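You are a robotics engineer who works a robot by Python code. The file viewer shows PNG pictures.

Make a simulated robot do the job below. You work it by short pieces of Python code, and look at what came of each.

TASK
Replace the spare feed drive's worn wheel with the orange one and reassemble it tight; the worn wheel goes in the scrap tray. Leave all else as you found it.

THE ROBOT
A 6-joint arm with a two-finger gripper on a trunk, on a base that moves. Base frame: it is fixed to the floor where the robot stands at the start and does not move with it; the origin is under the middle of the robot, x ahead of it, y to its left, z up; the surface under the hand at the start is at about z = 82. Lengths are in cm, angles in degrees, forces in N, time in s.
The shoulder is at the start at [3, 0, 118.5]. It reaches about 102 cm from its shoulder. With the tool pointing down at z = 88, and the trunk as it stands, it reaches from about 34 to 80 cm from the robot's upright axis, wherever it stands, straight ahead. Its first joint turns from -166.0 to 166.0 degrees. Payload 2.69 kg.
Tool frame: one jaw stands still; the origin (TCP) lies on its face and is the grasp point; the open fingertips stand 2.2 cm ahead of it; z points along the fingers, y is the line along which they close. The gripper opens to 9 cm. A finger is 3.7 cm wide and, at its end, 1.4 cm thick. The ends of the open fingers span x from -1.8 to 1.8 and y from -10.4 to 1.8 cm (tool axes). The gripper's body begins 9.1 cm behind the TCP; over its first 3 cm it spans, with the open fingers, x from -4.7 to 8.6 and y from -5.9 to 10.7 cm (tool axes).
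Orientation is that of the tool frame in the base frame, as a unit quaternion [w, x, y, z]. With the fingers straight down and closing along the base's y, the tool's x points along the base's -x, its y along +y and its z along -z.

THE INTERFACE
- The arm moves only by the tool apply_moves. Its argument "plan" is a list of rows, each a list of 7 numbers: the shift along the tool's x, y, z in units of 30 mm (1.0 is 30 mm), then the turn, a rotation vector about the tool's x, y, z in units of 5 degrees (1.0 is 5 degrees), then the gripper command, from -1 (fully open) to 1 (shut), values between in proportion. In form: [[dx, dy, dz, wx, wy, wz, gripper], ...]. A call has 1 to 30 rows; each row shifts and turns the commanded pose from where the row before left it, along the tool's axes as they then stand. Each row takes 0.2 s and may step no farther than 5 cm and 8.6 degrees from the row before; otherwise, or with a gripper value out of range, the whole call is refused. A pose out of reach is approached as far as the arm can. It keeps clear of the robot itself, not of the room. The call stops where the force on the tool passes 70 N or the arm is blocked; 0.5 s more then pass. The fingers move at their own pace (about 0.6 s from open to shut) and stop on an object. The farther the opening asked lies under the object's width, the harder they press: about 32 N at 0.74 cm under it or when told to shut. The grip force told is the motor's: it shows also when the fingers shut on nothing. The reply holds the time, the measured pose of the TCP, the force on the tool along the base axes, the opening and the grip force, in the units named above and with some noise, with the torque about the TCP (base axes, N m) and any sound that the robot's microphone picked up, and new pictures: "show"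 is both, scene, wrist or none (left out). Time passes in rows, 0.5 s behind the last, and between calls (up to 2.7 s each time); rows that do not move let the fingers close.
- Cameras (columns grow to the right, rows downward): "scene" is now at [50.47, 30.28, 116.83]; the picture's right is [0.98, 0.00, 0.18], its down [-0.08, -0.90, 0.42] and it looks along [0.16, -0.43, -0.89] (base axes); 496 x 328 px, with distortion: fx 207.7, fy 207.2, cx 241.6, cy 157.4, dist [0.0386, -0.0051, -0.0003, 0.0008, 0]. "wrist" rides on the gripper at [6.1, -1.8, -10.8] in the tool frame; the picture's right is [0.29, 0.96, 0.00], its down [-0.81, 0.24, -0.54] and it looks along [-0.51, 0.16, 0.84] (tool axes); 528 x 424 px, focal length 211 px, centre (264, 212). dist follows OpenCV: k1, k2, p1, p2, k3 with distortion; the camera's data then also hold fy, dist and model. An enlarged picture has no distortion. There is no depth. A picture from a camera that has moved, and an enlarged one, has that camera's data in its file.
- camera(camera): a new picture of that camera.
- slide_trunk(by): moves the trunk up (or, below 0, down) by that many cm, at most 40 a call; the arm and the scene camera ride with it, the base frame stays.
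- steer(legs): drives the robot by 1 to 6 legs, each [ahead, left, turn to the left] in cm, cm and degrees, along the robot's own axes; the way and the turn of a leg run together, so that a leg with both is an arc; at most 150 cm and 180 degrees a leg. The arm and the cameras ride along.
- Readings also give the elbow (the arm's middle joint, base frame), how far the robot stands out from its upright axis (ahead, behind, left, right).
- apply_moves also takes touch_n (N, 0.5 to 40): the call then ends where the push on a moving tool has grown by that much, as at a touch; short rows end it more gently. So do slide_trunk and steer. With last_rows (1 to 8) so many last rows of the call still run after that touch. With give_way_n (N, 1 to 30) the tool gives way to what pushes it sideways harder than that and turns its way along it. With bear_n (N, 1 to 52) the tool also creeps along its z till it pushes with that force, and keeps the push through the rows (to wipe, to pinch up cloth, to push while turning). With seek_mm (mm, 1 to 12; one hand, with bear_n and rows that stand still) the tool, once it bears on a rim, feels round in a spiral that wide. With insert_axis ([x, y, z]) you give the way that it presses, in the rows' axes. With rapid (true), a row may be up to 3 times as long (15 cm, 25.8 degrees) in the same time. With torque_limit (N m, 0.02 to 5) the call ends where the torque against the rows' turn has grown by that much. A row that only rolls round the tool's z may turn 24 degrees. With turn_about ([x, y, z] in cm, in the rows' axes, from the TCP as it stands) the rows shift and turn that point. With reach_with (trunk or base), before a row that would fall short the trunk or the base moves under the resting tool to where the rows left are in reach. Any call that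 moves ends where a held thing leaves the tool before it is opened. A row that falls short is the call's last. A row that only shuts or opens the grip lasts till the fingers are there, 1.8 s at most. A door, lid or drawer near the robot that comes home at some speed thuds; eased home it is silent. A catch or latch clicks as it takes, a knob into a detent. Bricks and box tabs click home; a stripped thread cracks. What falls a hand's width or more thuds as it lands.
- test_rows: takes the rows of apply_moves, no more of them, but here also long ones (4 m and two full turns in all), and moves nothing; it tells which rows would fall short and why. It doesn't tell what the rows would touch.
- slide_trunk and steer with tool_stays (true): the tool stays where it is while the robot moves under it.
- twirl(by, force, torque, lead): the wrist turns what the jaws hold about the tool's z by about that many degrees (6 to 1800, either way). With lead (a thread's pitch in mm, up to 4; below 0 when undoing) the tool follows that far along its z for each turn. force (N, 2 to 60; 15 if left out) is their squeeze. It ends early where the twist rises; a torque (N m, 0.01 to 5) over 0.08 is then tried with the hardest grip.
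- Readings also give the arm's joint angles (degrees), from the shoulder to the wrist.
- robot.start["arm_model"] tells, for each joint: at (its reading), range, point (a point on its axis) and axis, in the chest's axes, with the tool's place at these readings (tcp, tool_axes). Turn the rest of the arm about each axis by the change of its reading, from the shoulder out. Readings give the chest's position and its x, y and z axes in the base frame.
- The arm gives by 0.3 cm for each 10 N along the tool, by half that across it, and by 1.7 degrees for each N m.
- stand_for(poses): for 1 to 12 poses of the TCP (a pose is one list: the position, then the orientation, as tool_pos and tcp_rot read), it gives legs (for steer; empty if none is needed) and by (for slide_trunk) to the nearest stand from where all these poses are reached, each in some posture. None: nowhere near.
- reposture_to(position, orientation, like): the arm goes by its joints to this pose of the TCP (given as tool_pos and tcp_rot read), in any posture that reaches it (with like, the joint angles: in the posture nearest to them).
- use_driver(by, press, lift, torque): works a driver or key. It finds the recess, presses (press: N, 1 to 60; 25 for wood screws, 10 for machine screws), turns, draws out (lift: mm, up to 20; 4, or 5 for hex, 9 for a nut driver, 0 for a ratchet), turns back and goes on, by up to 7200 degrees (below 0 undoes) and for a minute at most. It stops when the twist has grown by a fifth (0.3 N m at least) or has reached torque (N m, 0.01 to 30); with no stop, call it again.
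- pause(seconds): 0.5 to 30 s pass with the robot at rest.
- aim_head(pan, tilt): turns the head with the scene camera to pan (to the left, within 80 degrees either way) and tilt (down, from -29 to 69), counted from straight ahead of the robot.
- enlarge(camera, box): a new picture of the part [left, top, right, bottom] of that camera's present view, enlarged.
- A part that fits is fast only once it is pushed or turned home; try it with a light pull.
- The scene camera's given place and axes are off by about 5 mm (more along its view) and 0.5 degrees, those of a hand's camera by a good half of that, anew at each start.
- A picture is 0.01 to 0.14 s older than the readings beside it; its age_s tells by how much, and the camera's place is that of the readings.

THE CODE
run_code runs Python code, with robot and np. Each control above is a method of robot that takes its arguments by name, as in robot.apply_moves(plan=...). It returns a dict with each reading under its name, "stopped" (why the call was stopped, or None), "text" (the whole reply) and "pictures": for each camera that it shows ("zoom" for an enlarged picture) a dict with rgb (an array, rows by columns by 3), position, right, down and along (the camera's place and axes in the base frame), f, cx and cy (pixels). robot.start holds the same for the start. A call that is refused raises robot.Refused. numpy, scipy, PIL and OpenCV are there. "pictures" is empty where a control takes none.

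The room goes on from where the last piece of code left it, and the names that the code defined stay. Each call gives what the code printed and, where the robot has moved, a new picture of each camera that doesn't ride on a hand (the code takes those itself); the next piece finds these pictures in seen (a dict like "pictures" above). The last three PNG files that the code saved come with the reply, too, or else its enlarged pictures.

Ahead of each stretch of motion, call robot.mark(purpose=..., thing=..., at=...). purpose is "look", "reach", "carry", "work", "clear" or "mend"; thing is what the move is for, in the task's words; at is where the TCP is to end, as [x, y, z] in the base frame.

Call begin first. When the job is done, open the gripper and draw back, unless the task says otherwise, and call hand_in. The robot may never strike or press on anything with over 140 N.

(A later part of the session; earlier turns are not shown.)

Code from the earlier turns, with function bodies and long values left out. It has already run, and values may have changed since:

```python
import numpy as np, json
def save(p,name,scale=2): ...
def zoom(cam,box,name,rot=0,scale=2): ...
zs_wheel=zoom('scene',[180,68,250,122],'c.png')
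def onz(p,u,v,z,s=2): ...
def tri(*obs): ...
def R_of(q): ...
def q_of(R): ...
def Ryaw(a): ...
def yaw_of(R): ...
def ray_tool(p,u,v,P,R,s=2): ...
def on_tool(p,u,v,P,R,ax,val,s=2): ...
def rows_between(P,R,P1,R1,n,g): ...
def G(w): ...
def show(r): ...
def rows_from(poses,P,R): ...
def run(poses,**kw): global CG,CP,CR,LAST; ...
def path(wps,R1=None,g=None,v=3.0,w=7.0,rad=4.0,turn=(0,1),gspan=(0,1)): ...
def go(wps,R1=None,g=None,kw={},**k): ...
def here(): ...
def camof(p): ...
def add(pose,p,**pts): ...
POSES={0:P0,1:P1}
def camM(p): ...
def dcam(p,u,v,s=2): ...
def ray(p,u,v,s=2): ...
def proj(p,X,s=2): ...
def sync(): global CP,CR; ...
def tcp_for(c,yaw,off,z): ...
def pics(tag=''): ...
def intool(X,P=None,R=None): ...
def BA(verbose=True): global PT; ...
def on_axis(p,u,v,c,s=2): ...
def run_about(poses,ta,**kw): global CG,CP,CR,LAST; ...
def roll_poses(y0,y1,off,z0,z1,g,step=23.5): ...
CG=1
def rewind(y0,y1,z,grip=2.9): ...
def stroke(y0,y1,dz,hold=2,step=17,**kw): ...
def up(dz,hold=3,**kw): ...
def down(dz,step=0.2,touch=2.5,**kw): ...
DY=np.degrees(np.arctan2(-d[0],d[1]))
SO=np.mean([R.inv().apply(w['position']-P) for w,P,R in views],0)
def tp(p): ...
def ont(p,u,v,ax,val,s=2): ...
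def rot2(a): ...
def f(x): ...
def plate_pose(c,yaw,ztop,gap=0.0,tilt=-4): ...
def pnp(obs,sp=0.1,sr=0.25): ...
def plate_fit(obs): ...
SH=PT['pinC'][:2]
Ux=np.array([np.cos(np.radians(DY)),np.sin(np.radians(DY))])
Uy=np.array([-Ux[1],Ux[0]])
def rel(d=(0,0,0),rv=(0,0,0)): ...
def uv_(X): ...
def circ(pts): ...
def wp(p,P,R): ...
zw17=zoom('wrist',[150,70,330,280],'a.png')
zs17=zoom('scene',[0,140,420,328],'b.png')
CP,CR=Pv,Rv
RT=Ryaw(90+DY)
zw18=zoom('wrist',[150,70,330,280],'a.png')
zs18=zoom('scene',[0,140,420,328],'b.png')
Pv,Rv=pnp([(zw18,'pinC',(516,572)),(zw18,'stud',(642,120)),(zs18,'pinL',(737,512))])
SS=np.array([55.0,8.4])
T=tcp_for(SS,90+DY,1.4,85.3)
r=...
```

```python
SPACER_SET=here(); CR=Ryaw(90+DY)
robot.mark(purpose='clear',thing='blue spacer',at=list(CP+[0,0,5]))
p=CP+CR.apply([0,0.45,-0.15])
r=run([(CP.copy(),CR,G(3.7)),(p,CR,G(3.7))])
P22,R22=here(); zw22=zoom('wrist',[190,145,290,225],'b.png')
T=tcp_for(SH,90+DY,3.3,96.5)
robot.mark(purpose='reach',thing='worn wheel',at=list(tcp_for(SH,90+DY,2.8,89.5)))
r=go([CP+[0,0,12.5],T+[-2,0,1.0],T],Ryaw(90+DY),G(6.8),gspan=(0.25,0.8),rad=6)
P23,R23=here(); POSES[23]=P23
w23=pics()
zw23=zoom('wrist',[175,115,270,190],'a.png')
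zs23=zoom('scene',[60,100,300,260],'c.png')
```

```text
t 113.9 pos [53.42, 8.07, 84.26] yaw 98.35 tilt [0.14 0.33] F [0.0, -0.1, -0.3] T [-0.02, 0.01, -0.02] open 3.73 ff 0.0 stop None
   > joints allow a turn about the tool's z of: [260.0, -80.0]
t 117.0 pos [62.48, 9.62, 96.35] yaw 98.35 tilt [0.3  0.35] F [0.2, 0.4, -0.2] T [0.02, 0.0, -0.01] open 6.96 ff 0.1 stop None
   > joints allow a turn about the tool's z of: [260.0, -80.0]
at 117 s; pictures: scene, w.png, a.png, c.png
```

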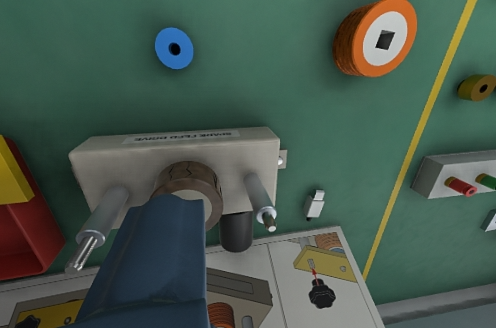

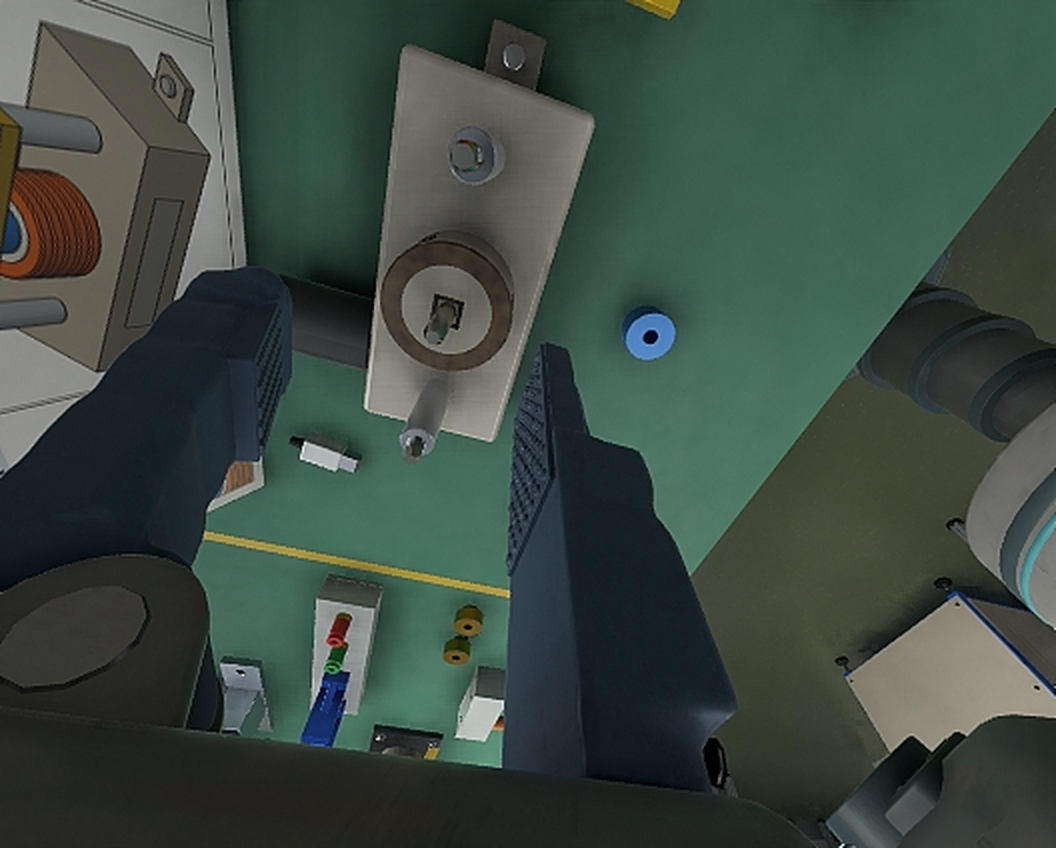

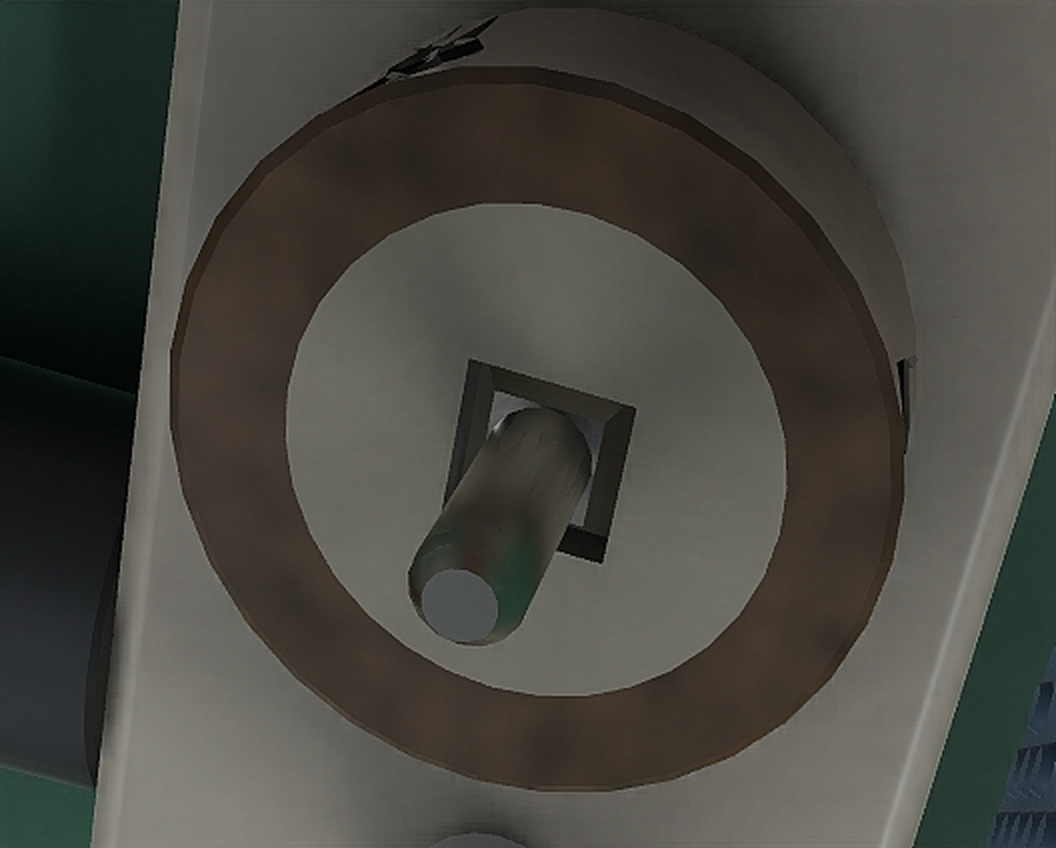

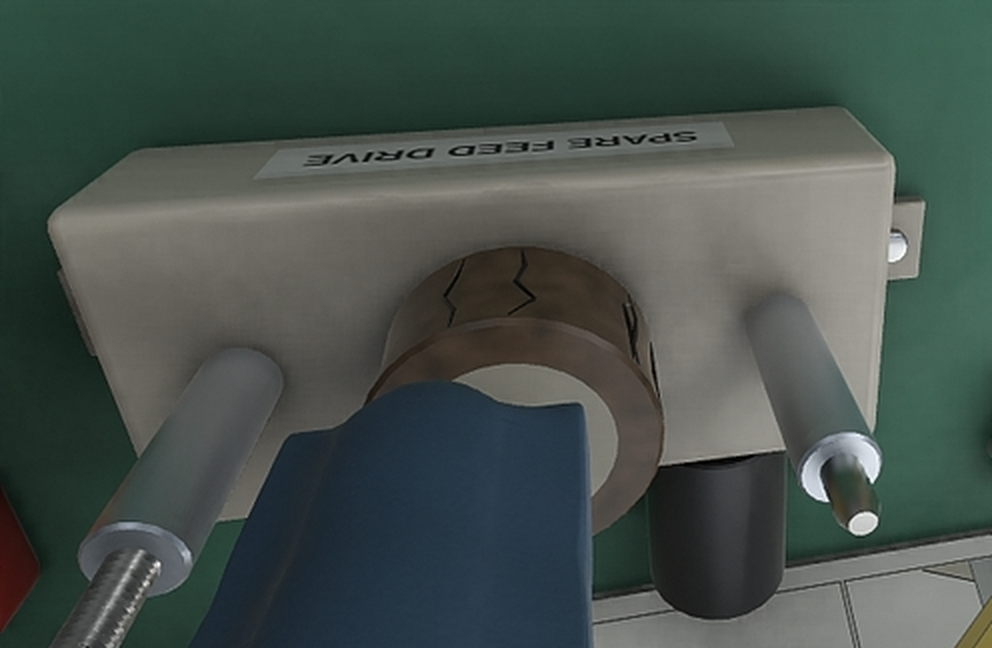

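```python
Pv,Rv=pnp([(zw23,'pinC',(459,605)),(w23,'stud',(463,155)),(w23,'pinL',(411,456)),(w23,'scr',(513,56)),(zs23,'pinL',(863,523)),(seen['scene'] if False else zs23,'pinL',(863,523))])
q=wp(zw23,Pv,Rv)
def ang(a,b): d=b-a; return round(float(np.degrees(np.arctan2(d[1],d[0]))),2),round(float(np.linalg.norm(d)),3)
h=[onz(q,*u,89.38) for u in [(469,358),(637,408),(604,564)]]; print(h,ang(h[0],h[1]),ang(h[1],h[2]),(h[0]+h[2])/2)
h=[onz(q,*u,89.3) for u in [(495,390),(603,423),(584,527)]]; print(h,ang(h[0],h[1]),ang(h[1],h[2]),(h[0]+h[2])/2)
print(circ([onz(q,*u,89.28) for u in [(500,66),(170,390),(905,470),(570,791)]]))
CP,CR=Pv,Rv
T=tcp_for(SH,90+DY,3.35,89.45)
robot.mark(purpose='reach',thing='worn wheel',at=list(T))
r=go([T],Ryaw(90+DY),G(6.8),v=1.8)
zw24=zoom('wrist',[130,60,330,300],'a.png')
zs24=zoom('scene',[0,140,420,328],'b.png')
print(T)
```

```text
pnp d [-0.055 -0.19   0.004] [ 0.127  0.03  -0.1  ] res [ 1.  -3.  -0.   0.5 -0.8  1.7  0.4 -1.2  2.1  0.1  2.1  0.1]
[array([66.68 ,  9.475, 89.38 ]), array([65.406,  9.293, 89.38 ]), array([65.211, 10.559, 89.38 ])] (-171.87, 1.287) (98.73, 1.281) [65.945 10.017 89.38 ]
[array([66.432,  9.649, 89.3  ]), array([65.603,  9.538, 89.3  ]), array([65.457, 10.374, 89.3  ])] (-172.4, 0.837) (99.87, 0.849) [65.945 10.011 89.3  ]
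(array([65.947, 10.012]), 2.816, 0.0)
t 118.6 pos [62.73, 9.5, 89.41] yaw 98.44 tilt [ 0.02 -0.32] F [0.5, 0.1, -0.8] T [-0.04, -0.01, 0.01] open 6.96 ff 0.0 stop None
   > joints allow a turn about the tool's z of: [260.0, -80.0]
[62.643  9.456 89.45 ]
at 119 s; pictures: scene, a.png, b.png
```

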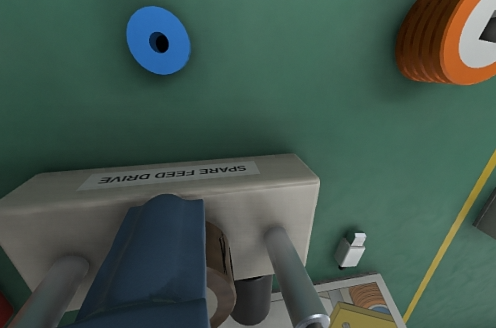

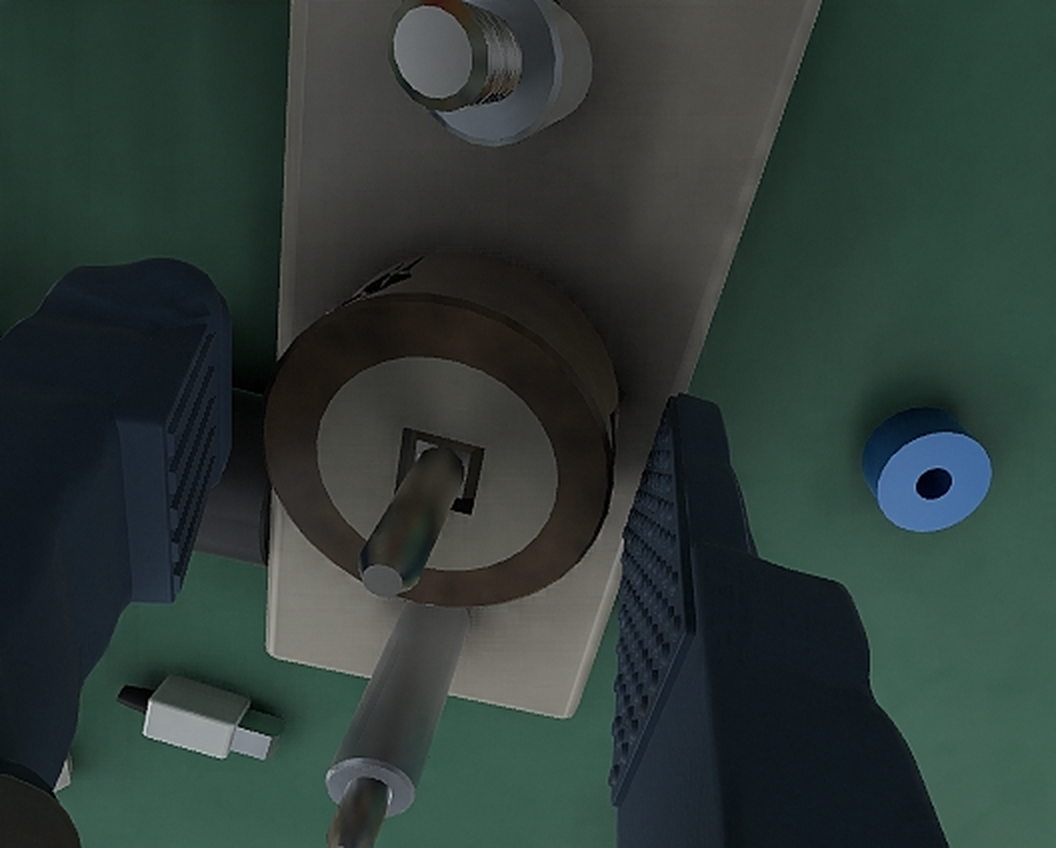

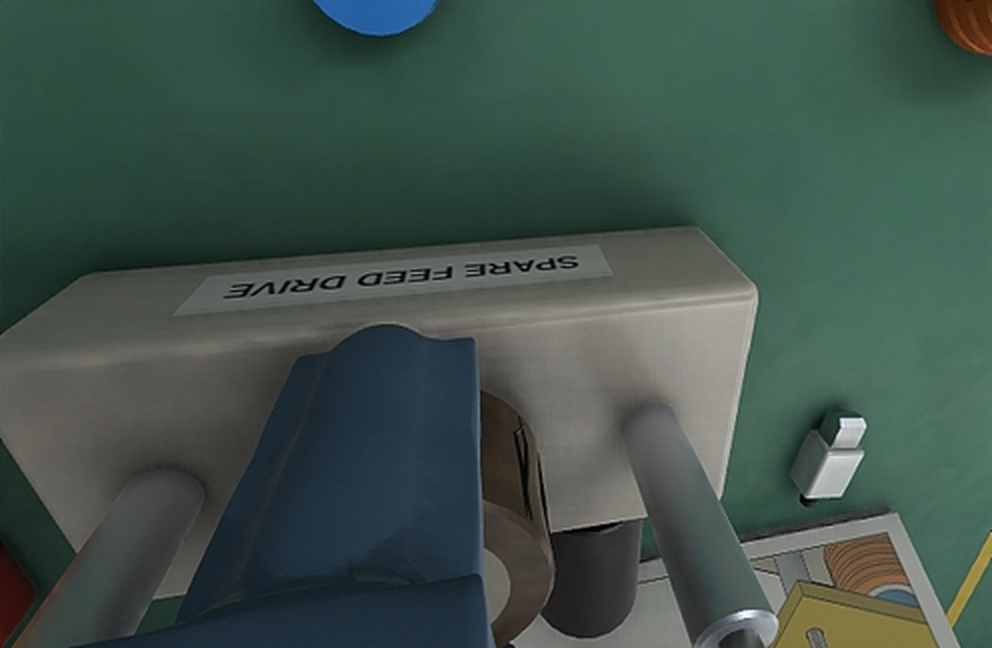

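```python
Pv,Rv=pnp([(zw24,'pinC',(382,580)),(zw24,'stud',(432,52))]); print(Pv,intool(PT['pinC'],Pv,Rv))
c=circ([ont(zw24,*u,2,Pv[2]-89.38) for u in [(425,356),(317,450),(557,475),(450,570)]]); print(c)
CP,CR=Pv,Rv
T=tcp_for(SH,90+DY,2.79,89.5); RT=Ryaw(90+DY)
robot.mark(purpose='reach',thing='worn wheel',at=list(T))
r=run(path([T],RT,G(6.1))+[(T,RT,G(4.8))]*3)
zw25=zoom('wrist',[130,60,330,300],'a.png')
zw25b=zoom('wrist',[150,135,280,240],'b.png')
print(T)
```

```text
pnp d [-0.2    0.01  -0.104] [-0.002 -0.041 -0.07 ] res [ 0.1 -0.2  0.1  0.1]
[62.53   9.51  89.306] [ 0.096 -3.454 -3.152]
(array([ 0.031, -3.463]), 1.915, 0.006)
t 120.4 pos [63.2, 9.59, 89.67] yaw 98.28 tilt [-0.25  0.06] F [0.3, -1.2, 0.8] T [0.01, -0.05, 0.0] open 5.49 ff 31.2 stop None
   > mean force: [0.2, -0.45, 0.55]
   > joints allow a turn about the tool's z of: [260.0, -80.0]
[63.197  9.536 89.5  ]
at 120 s; pictures: scene, a.png, b.png
```

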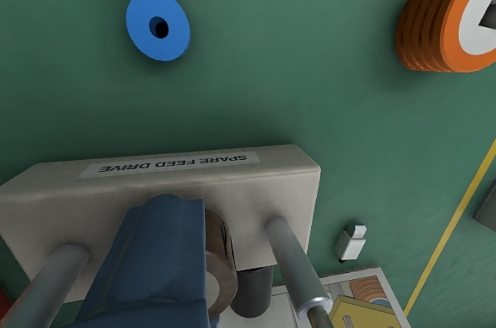

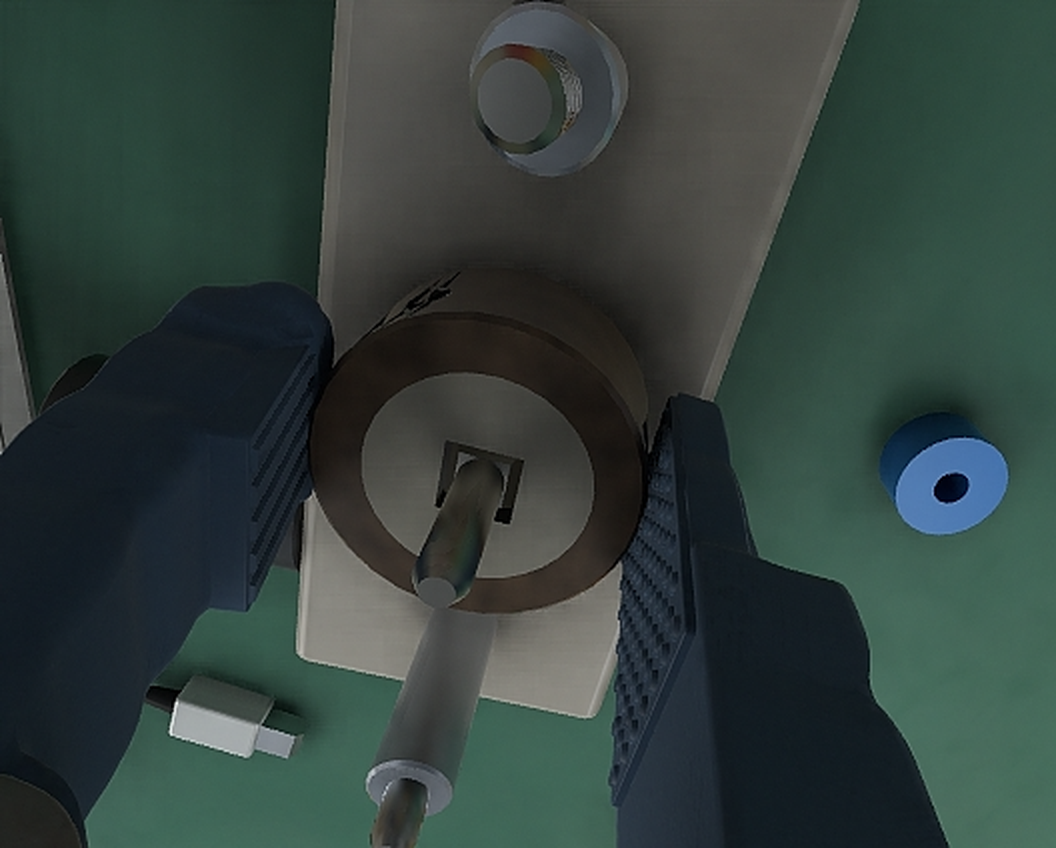

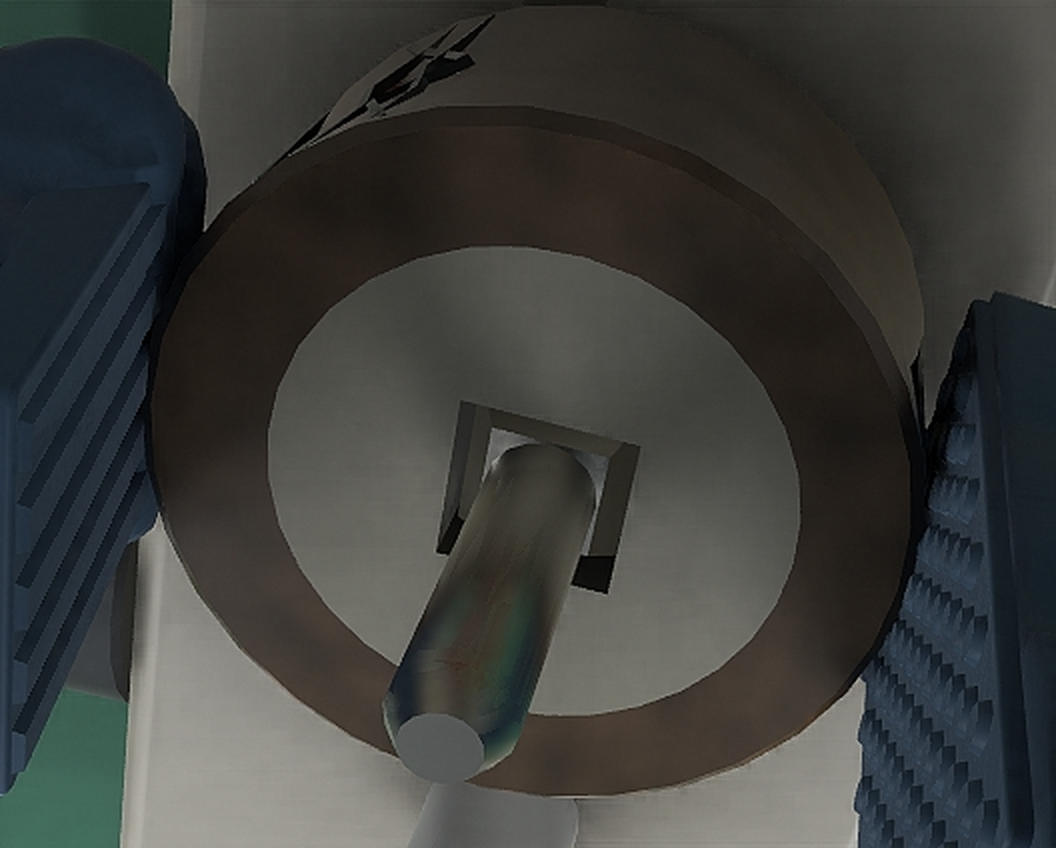

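```python
WHEEL_ON=pnp([(zw25,'pinC',(437,591)),(zw25,'stud',(514,100))]); print(WHEEL_ON[0])
WT=SH+4.1*Ux-19.05*Uy; T=tcp_for(WT,DY,2.79,90.5)
robot.mark(purpose='carry',thing='worn wheel',at=list(T-[0,0,5]))
r=down(-7.0,0.5,touch=14)
zw26=zoom('wrist',[130,60,330,300],'b.png')
if not r['stopped']:
    r=go([CP+[0,0,3.0],T+[0,0,9],T],Ryaw(DY),v=2.5,rad=4,turn=(0.12,0.85))
    w27=pics(); zs27=zoom('scene',[60,140,380,328],'a.png')
print(T)
```

```text
pnp d [-0.016 -0.091 -0.138] [ 0.018  0.028 -0.079] res [-0.  -0.4  0.1  0.1]
[63.184  9.499 89.532]
t 123.6 pos [63.45, 9.47, 96.73] yaw 98.28 tilt [-0.42  0.21] F [0.1, 0.2, -1.9] T [-0.02, 0.03, 0.0] open 5.49 ff 31.4 stop None
   > joints allow a turn about the tool's z of: [260.0, -80.0]
t 129.4 pos [72.66, -5.56, 90.51] yaw 8.49 tilt [0.11 0.12] F [-0.7, -0.2, -1.2] T [0.0, -0.03, 0.01] open 5.49 ff 30.8 stop None
   > joints allow a turn about the tool's z of: [180.0, -160.0]
[72.345 -5.57  90.5  ]
at 129 s; pictures: scene, b.png, w.png, a.png
```

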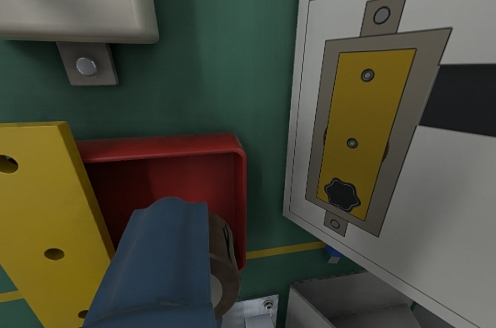

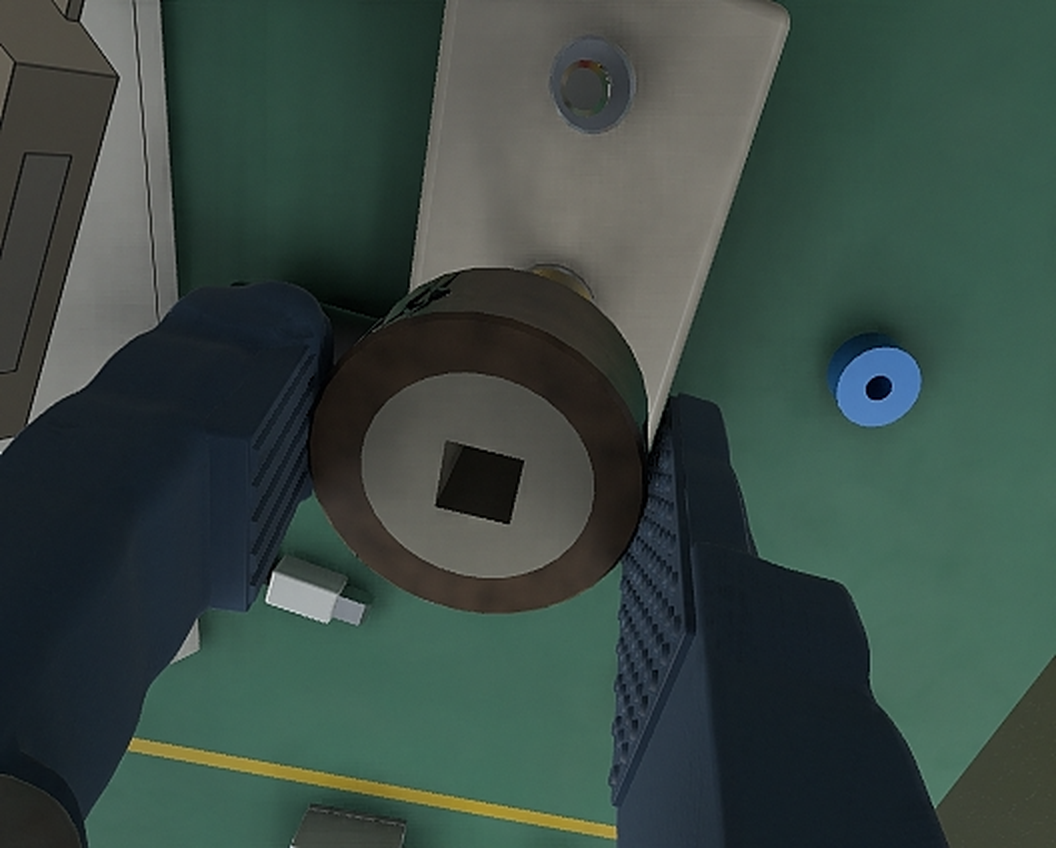

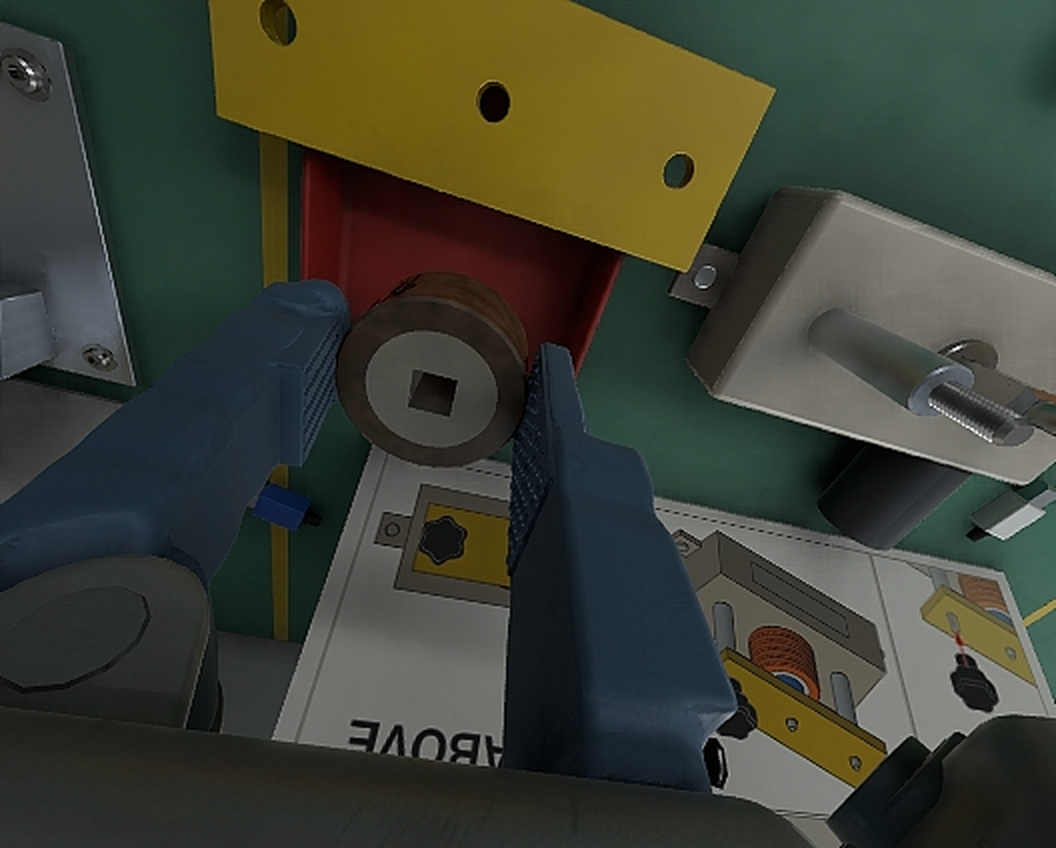

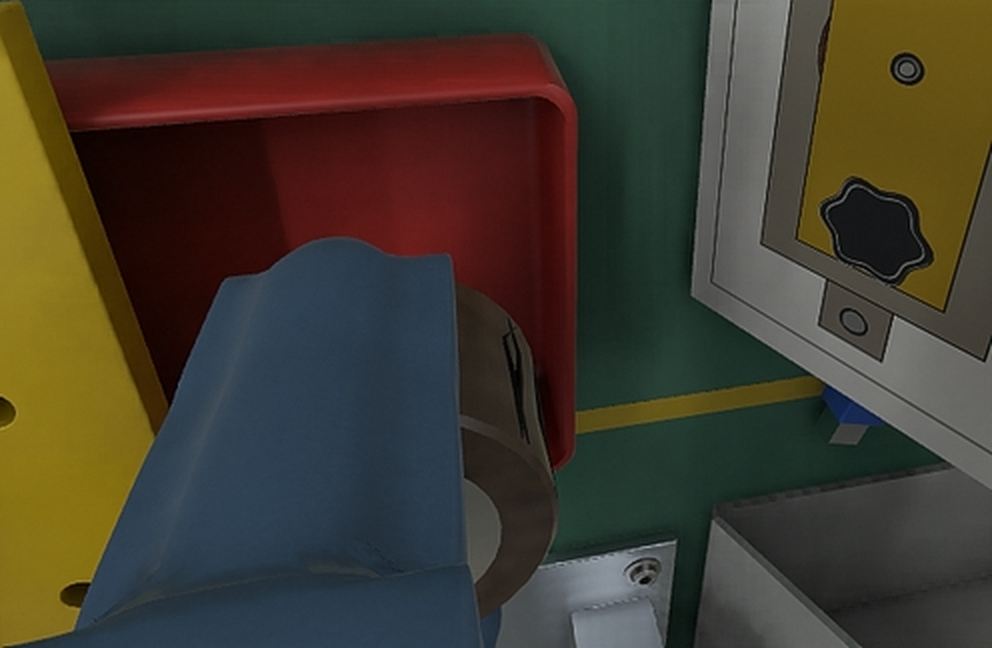

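```python
P,R=here(); h=P[2]-85.55
print('left inner',ont(zs27,300,112,2,h),'back inner',ont(zs27,568,250,2,h),'plate edge',ont(zs27,110,250,2,h))
print('left inner w',ont(w27,608,290,2,h),'right inner w',ont(w27,308,200,2,h),'right outer',ont(w27,302,200,2,h))
print('stud in tool',intool(PT['stud']),'scene cam',SO)
for q in [(830,826),(910,736),(1000,714),(1055,718),(1055,847)]:
    print(q,[ont(w27,*q,1,y) for y in (5,7.3,10)])
```

```text
left inner [0.898 2.005 4.96 ] back inner [-3.946 -1.687  4.96 ] plate edge [ 4.69  -0.484  4.96 ]
left inner w [3.218 2.193 4.96 ] right inner w [ 3.083 -8.446  4.96 ] right outer [ 3.025 -8.636  4.96 ]
stud in tool [ 4.354 10.509 -2.777] scene cam [-1.697  7.237 -6.958]
(830, 826) [array([-0.562,  5.   , -8.669]), array([-2.873,  7.3  , -7.938]), array([-5.585, 10.   , -7.081])]
(910, 736) [array([ 1.47,  5.  , -8.26]), array([-0.155,  7.3  , -7.391]), array([-2.063, 10.   , -6.371])]
(1000, 714) [array([ 2.642,  5.   , -8.479]), array([ 1.412,  7.3  , -7.685]), array([-0.033, 10.   , -6.752])]
(1055, 718) [array([ 3.082,  5.   , -8.7  ]), array([ 1.999,  7.3  , -7.979]), array([ 0.729, 10.   , -7.134])]
(1055, 847) [array([ 2.17 ,  5.   , -9.496]), array([ 0.781,  7.3  , -9.044]), array([-0.85 , 10.   , -8.513])]
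at 129 s; pictures: none, as the robot has not moved
```

```python
sync(); CR=Ryaw(DY)
p1=CP+CR.apply([-0.45,-0.1,1.2])
robot.mark(purpose='carry',thing='worn wheel',at=list(p1-[0,0,3.9]))
ps=[(CP+(p1-CP)*(i+1)/3,CR,CG) for i in range(3)]+[(p1-[0,0,0.4*(i+1)],CR,CG) for i in range(8)]+[(p1-[0,0,3.2+0.2*(i+1)],CR,CG) for i in range(7)]
r=run(ps,touch_n=3)
w28=pics()
```

```text
t 133.2 pos [73.0, -5.65, 85.5] yaw 8.49 tilt [0.11 0.12] F [-0.8, 0.5, -0.9] T [0.01, 0.02, 0.02] open 5.49 ff 31.1 stop stopped in row 16: the force on the tool changed by as much as was asked; the commanded pose now lies on the row's line, as far along as the tool got
   > joints allow a turn about the tool's z of: [180.0, -160.0]
   > stopped in row 16: the force on the tool changed by as much as was asked; the commanded pose now lies on the row's line, as far along as the tool got
at 133 s; pictures: scene, w.png
```

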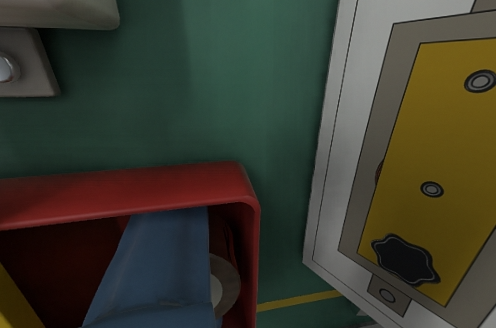

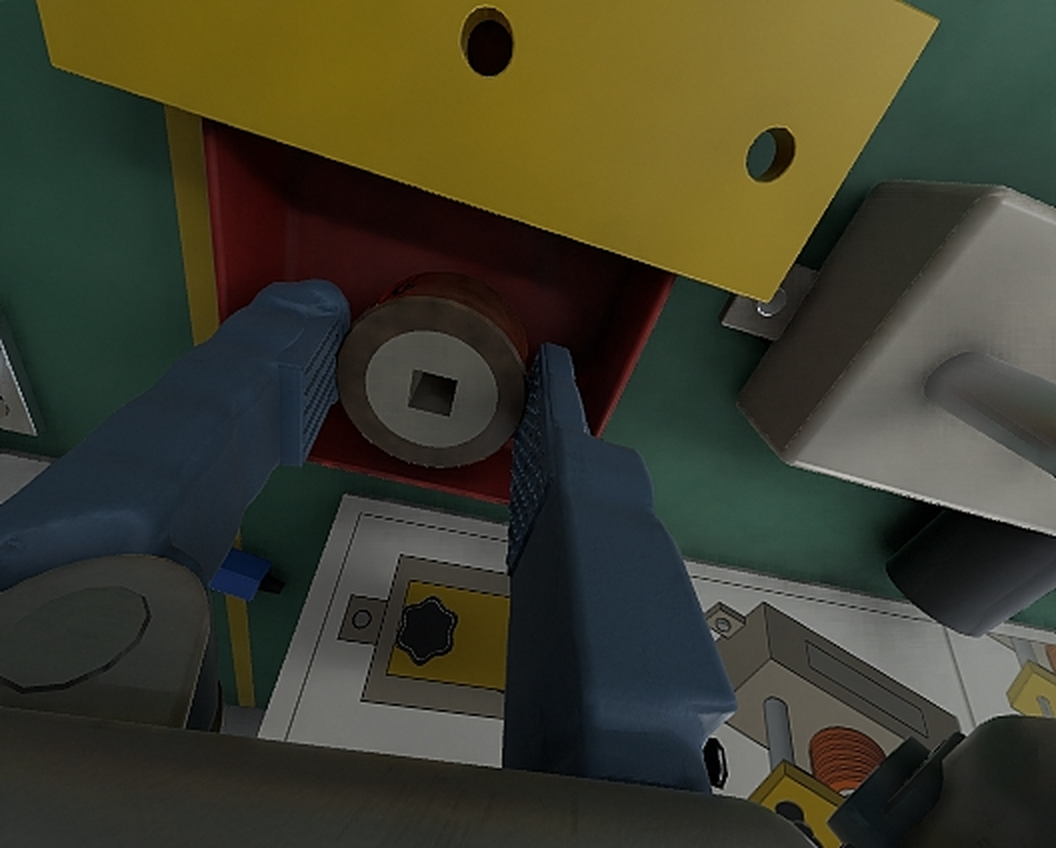

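```python
OW=np.mean([PT[k] for k in ('h1','h2','h3','h4')],0)
print(OW,ang(PT['h1'],PT['h2']),ang(PT['h4'],PT['h3']),ang(PT['h4'],PT['h1']),ang(PT['h3'],PT['h2']))
print(circ([onz(zs_wheel,*u,OW[2]-0.1) for u in [(252,322),(724,338),(503,572),(320,488),(660,502)]]))
CR=Ryaw(DY)
robot.mark(purpose='clear',thing='worn wheel',at=list(CP+[0,0,6]))
p=CP+CR.apply([0,0.2,0])
r=run([(CP.copy(),CR,G(5.95)),(p,CR,G(5.95))]+[(p+[0,0,z],CR,G(5.95)) for z in (0.5,1.4,2.8)])
OY=89.4
T=tcp_for(OW,OY,3.4,92.0)
robot.mark(purpose='reach',thing='orange wheel',at=list(tcp_for(OW,OY,2.8,85.1)))
if not r['stopped']:
    r=go([[CP[0],CP[1],100.5],[T[0],T[1],100],T],Ryaw(OY),G(6.9),gspan=(0.2,0.6),rad=7,turn=(0.17,0.92),w=7.5)
P29,R29=here()
w29=pics()
zw29=zoom('wrist',[165,105,285,200],'a.png')
zs29=zoom('scene',[60,120,380,328],'b.png')
```

```text
[52.12  25.119 85.059] (-0.5, 1.273) (-0.68, 1.272) (89.47, 1.265) (89.43, 1.269)
(array([52.165, 25.104]), 2.803, 0.021)
t 134.9 pos [73.14, -5.44, 88.49] yaw 8.60 tilt [-0.47  0.08] F [0.3, 0.0, 0.1] T [0.01, -0.02, -0.01] open 5.99 ff 0.1 stop None
   > joints allow a turn about the tool's z of: [180.0, -160.0]
t 140.8 pos [48.82, 25.12, 92.14] yaw 89.35 tilt [-0.16  0.  ] F [0.5, 0.5, -0.5] T [-0.01, 0.0, 0.02] open 6.96 ff 0.1 stop None
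   > joints allow a turn about the tool's z of: [230.0, -110.0]
at 141 s; pictures: scene, w.png, a.png, b.png
```

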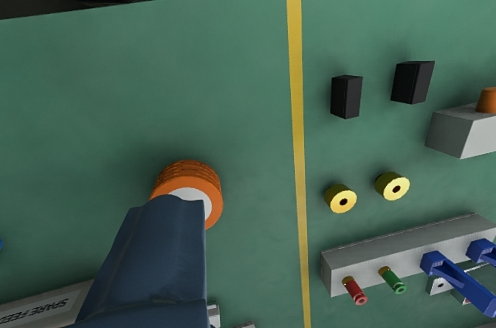

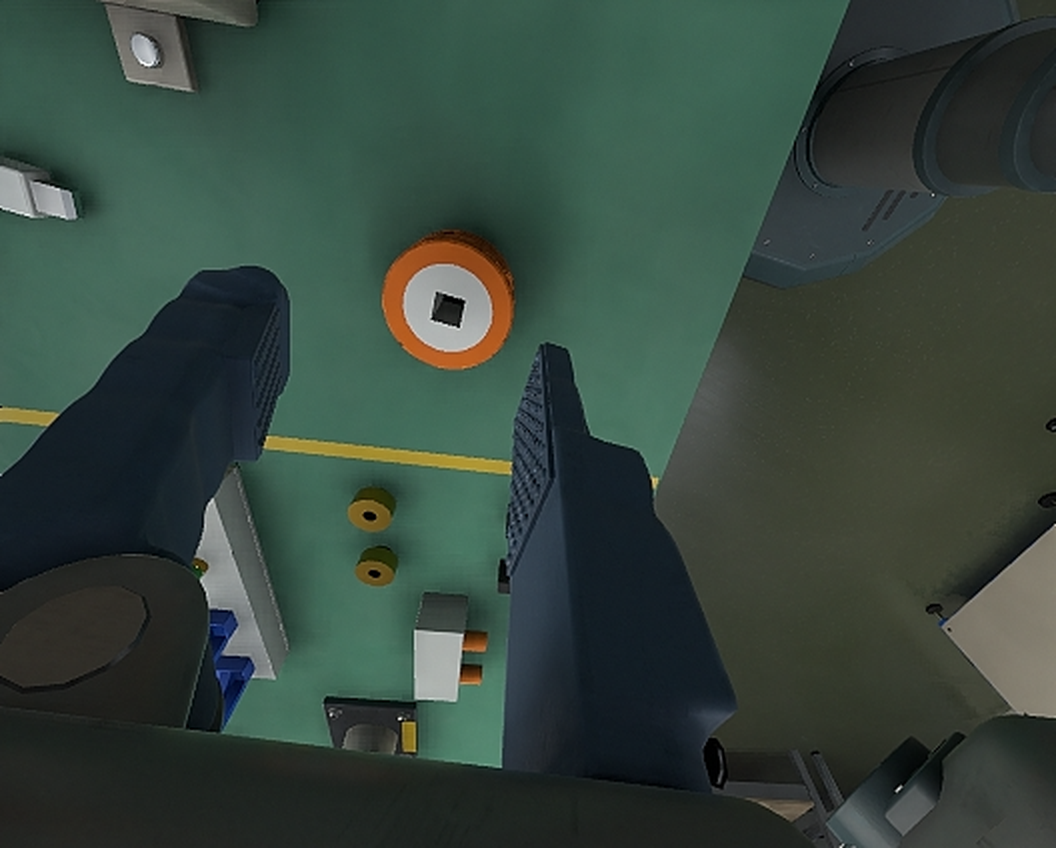

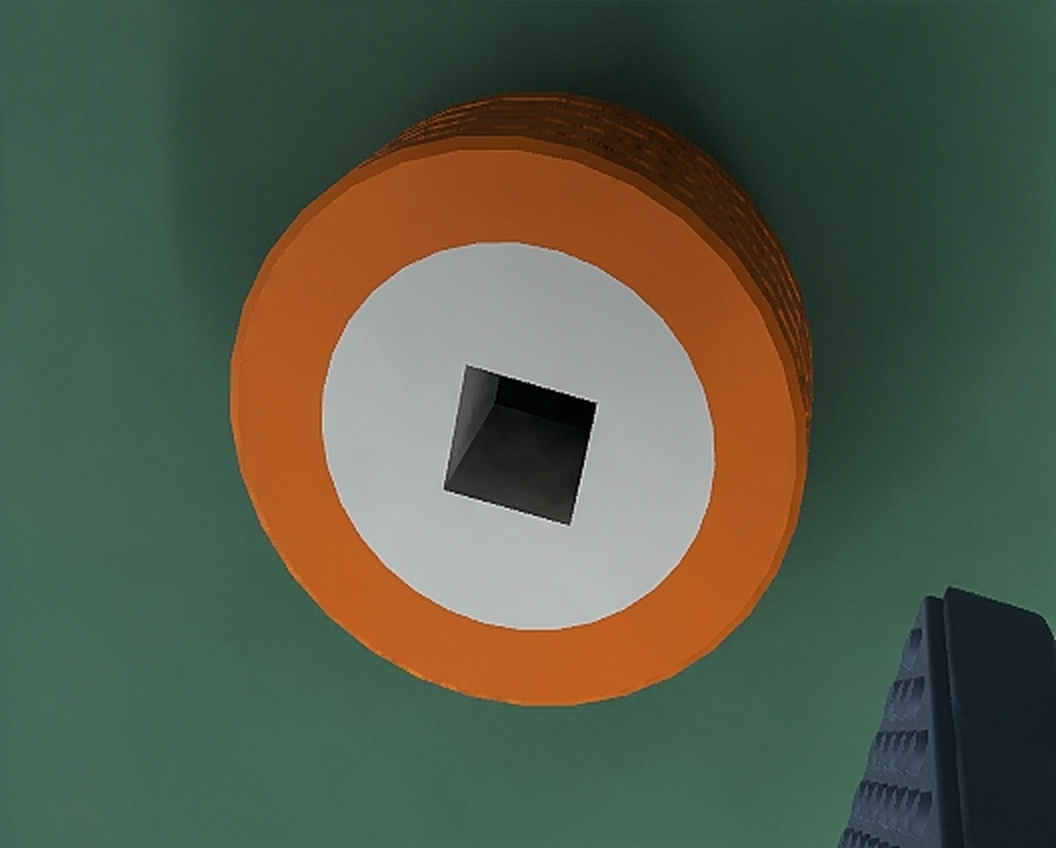

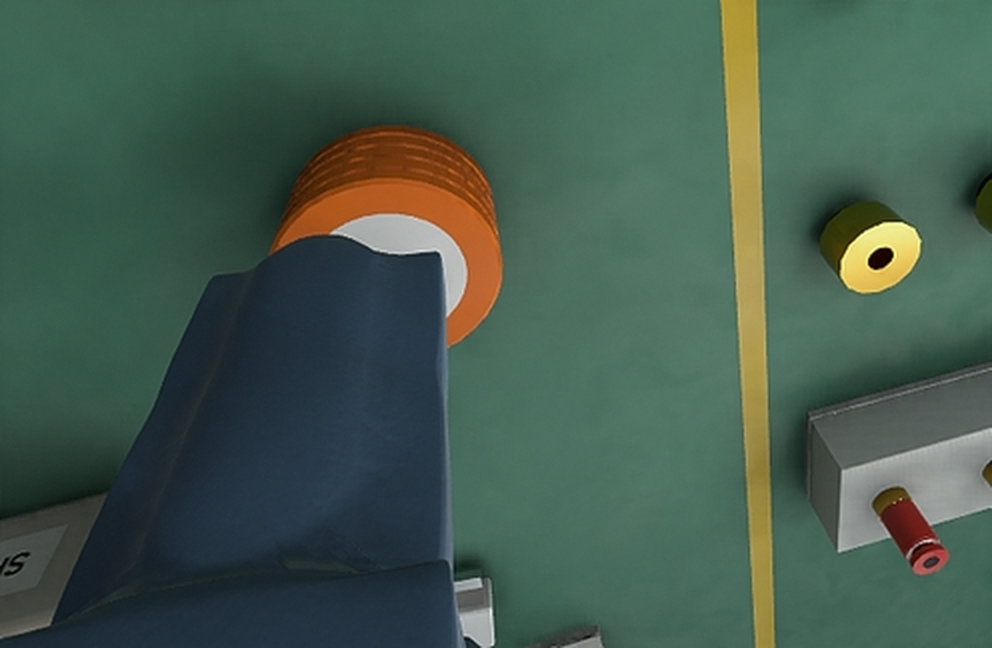

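```python
Pv,Rv=pnp([(zw29,'h3',(466,364)),(zw29,'h4',(597,402)),(zw29,'h1',(570,525)),(zw29,'h2',(443,489))]); print(Pv,yaw_of(Rv),intool(OW,Pv,Rv))
assert np.linalg.norm(Pv-P29)<0.4
CP,CR=Pv,Rv; RT=Ryaw(OY)
T1=tcp_for(OW,OY,3.35,85.9); T=tcp_for(OW,OY,2.85,85.15)
robot.mark(purpose='reach',thing='orange wheel',at=list(T))
ps=path([T1,T],RT,G(6.3),v=1.3,rad=0.6,gspan=(0.85,1))+[(T,RT,G(4.7))]*3
r=run(ps)
zw30=zoom('wrist',[150,135,280,240],'a.png')
zs30=zoom('scene',[160,190,300,328],'b.png')
print(T)
```

```text
pnp d [-0.166  0.08   0.01 ] [0.055 0.123 0.032] res [-0.1 -0.   0.1  0.3  0.2 -0.2  0.   0.1]
[48.654 25.2   92.15 ] 89.3840631458639 [ 0.05  -3.502  7.073]
t 143.5 pos [49.44, 25.22, 85.29] yaw 89.51 tilt [ 0.32 -0.16] F [0.4, -0.4, 0.6] T [0.02, 0.03, 0.0] open 5.49 ff 25.2 stop None
   > mean force: [0.39, -0.07, 0.85]
   > joints allow a turn about the tool's z of: [230.0, -110.0]
[49.27  25.149 85.15 ]
at 144 s; pictures: scene, a.png, b.png
```

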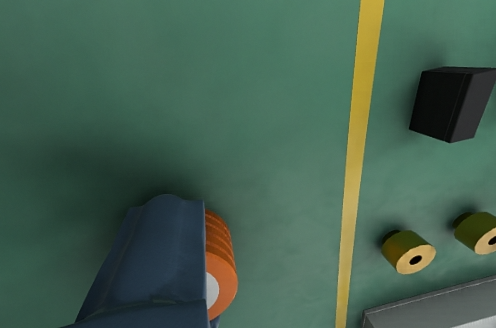

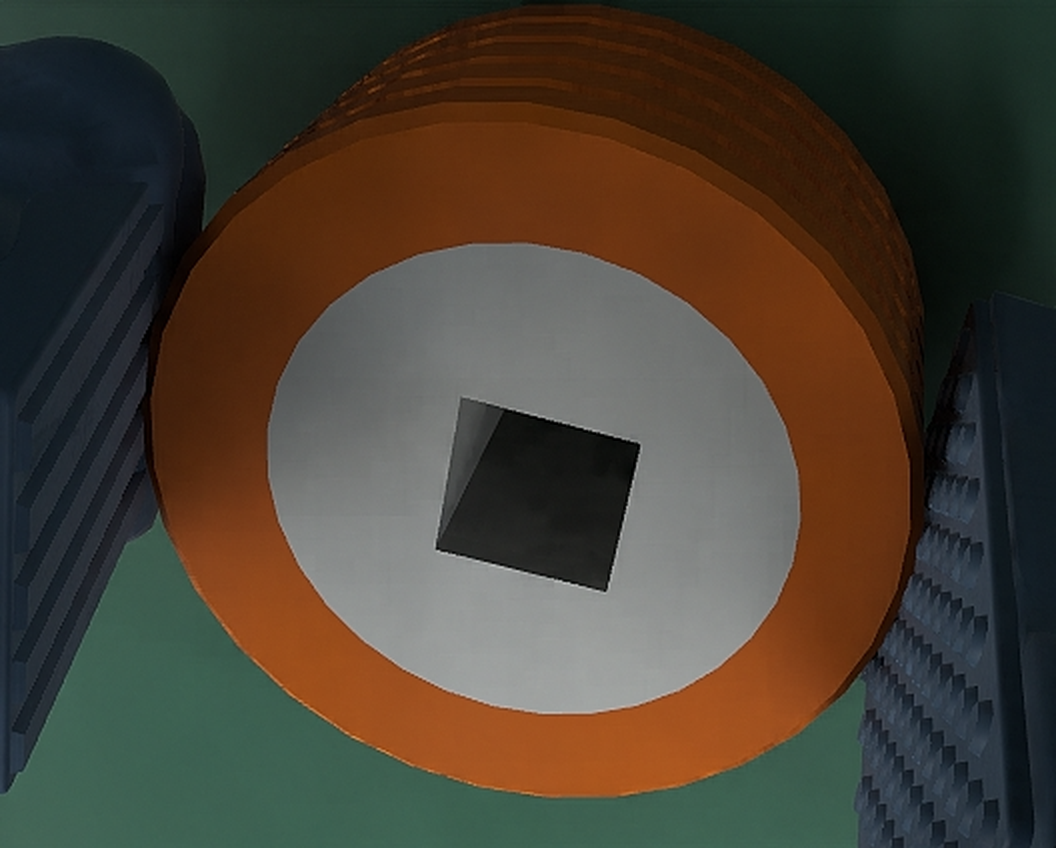

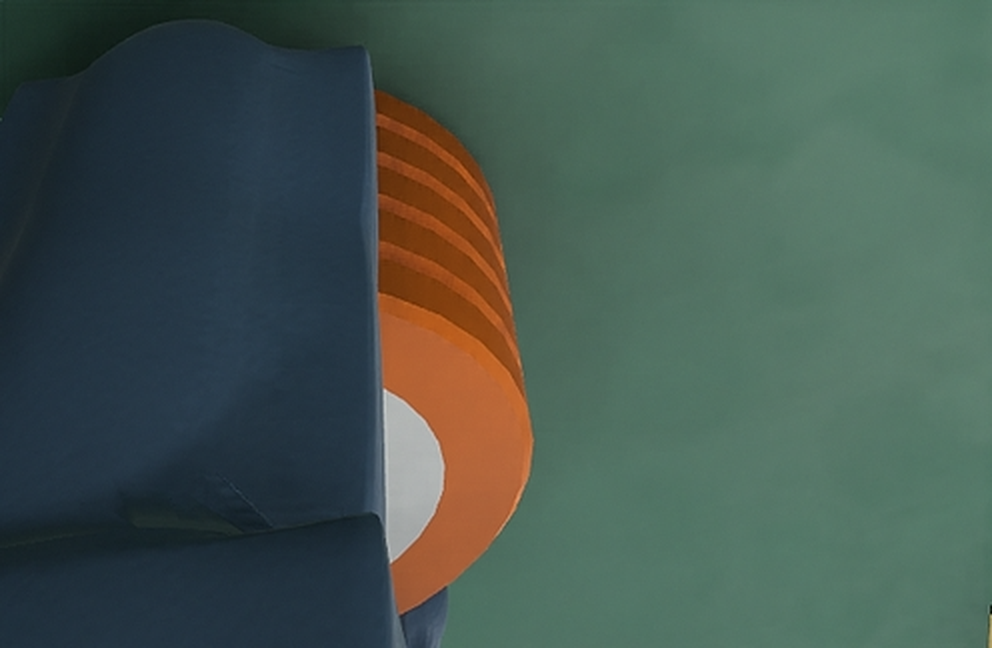

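```python
T=tcp_for(SH,90+DY,2.79,96.2); RT=Ryaw(90+DY)
robot.mark(purpose='carry',thing='orange wheel',at=list(tcp_for(SH,90+DY,2.79,89.5)))
r=go([[CP[0],CP[1],98.5],T+[0,0,2.8],T],RT,G(4.4),gspan=(0,0.02),rad=7,turn=(0.1,0.8),v=2.7)
zw31=zoom('wrist',[130,10,380,300],'a.png')
zs31=zoom('scene',[50,100,310,290],'b.png')
zw31b=zoom('wrist',[150,135,280,240],'c.png')
print(T)
```

```text
t 147.2 pos [63.37, 9.41, 96.21] yaw 98.35 tilt [ 0.09 -0.07] F [-0.1, 0.2, -0.6] T [-0.01, 0.01, -0.01] open 5.49 ff 26.1 stop None
   > joints allow a turn about the tool's z of: [260.0, -80.0]
[63.197  9.536 96.2  ]
at 147 s; pictures: scene, a.png, b.png, c.png
```

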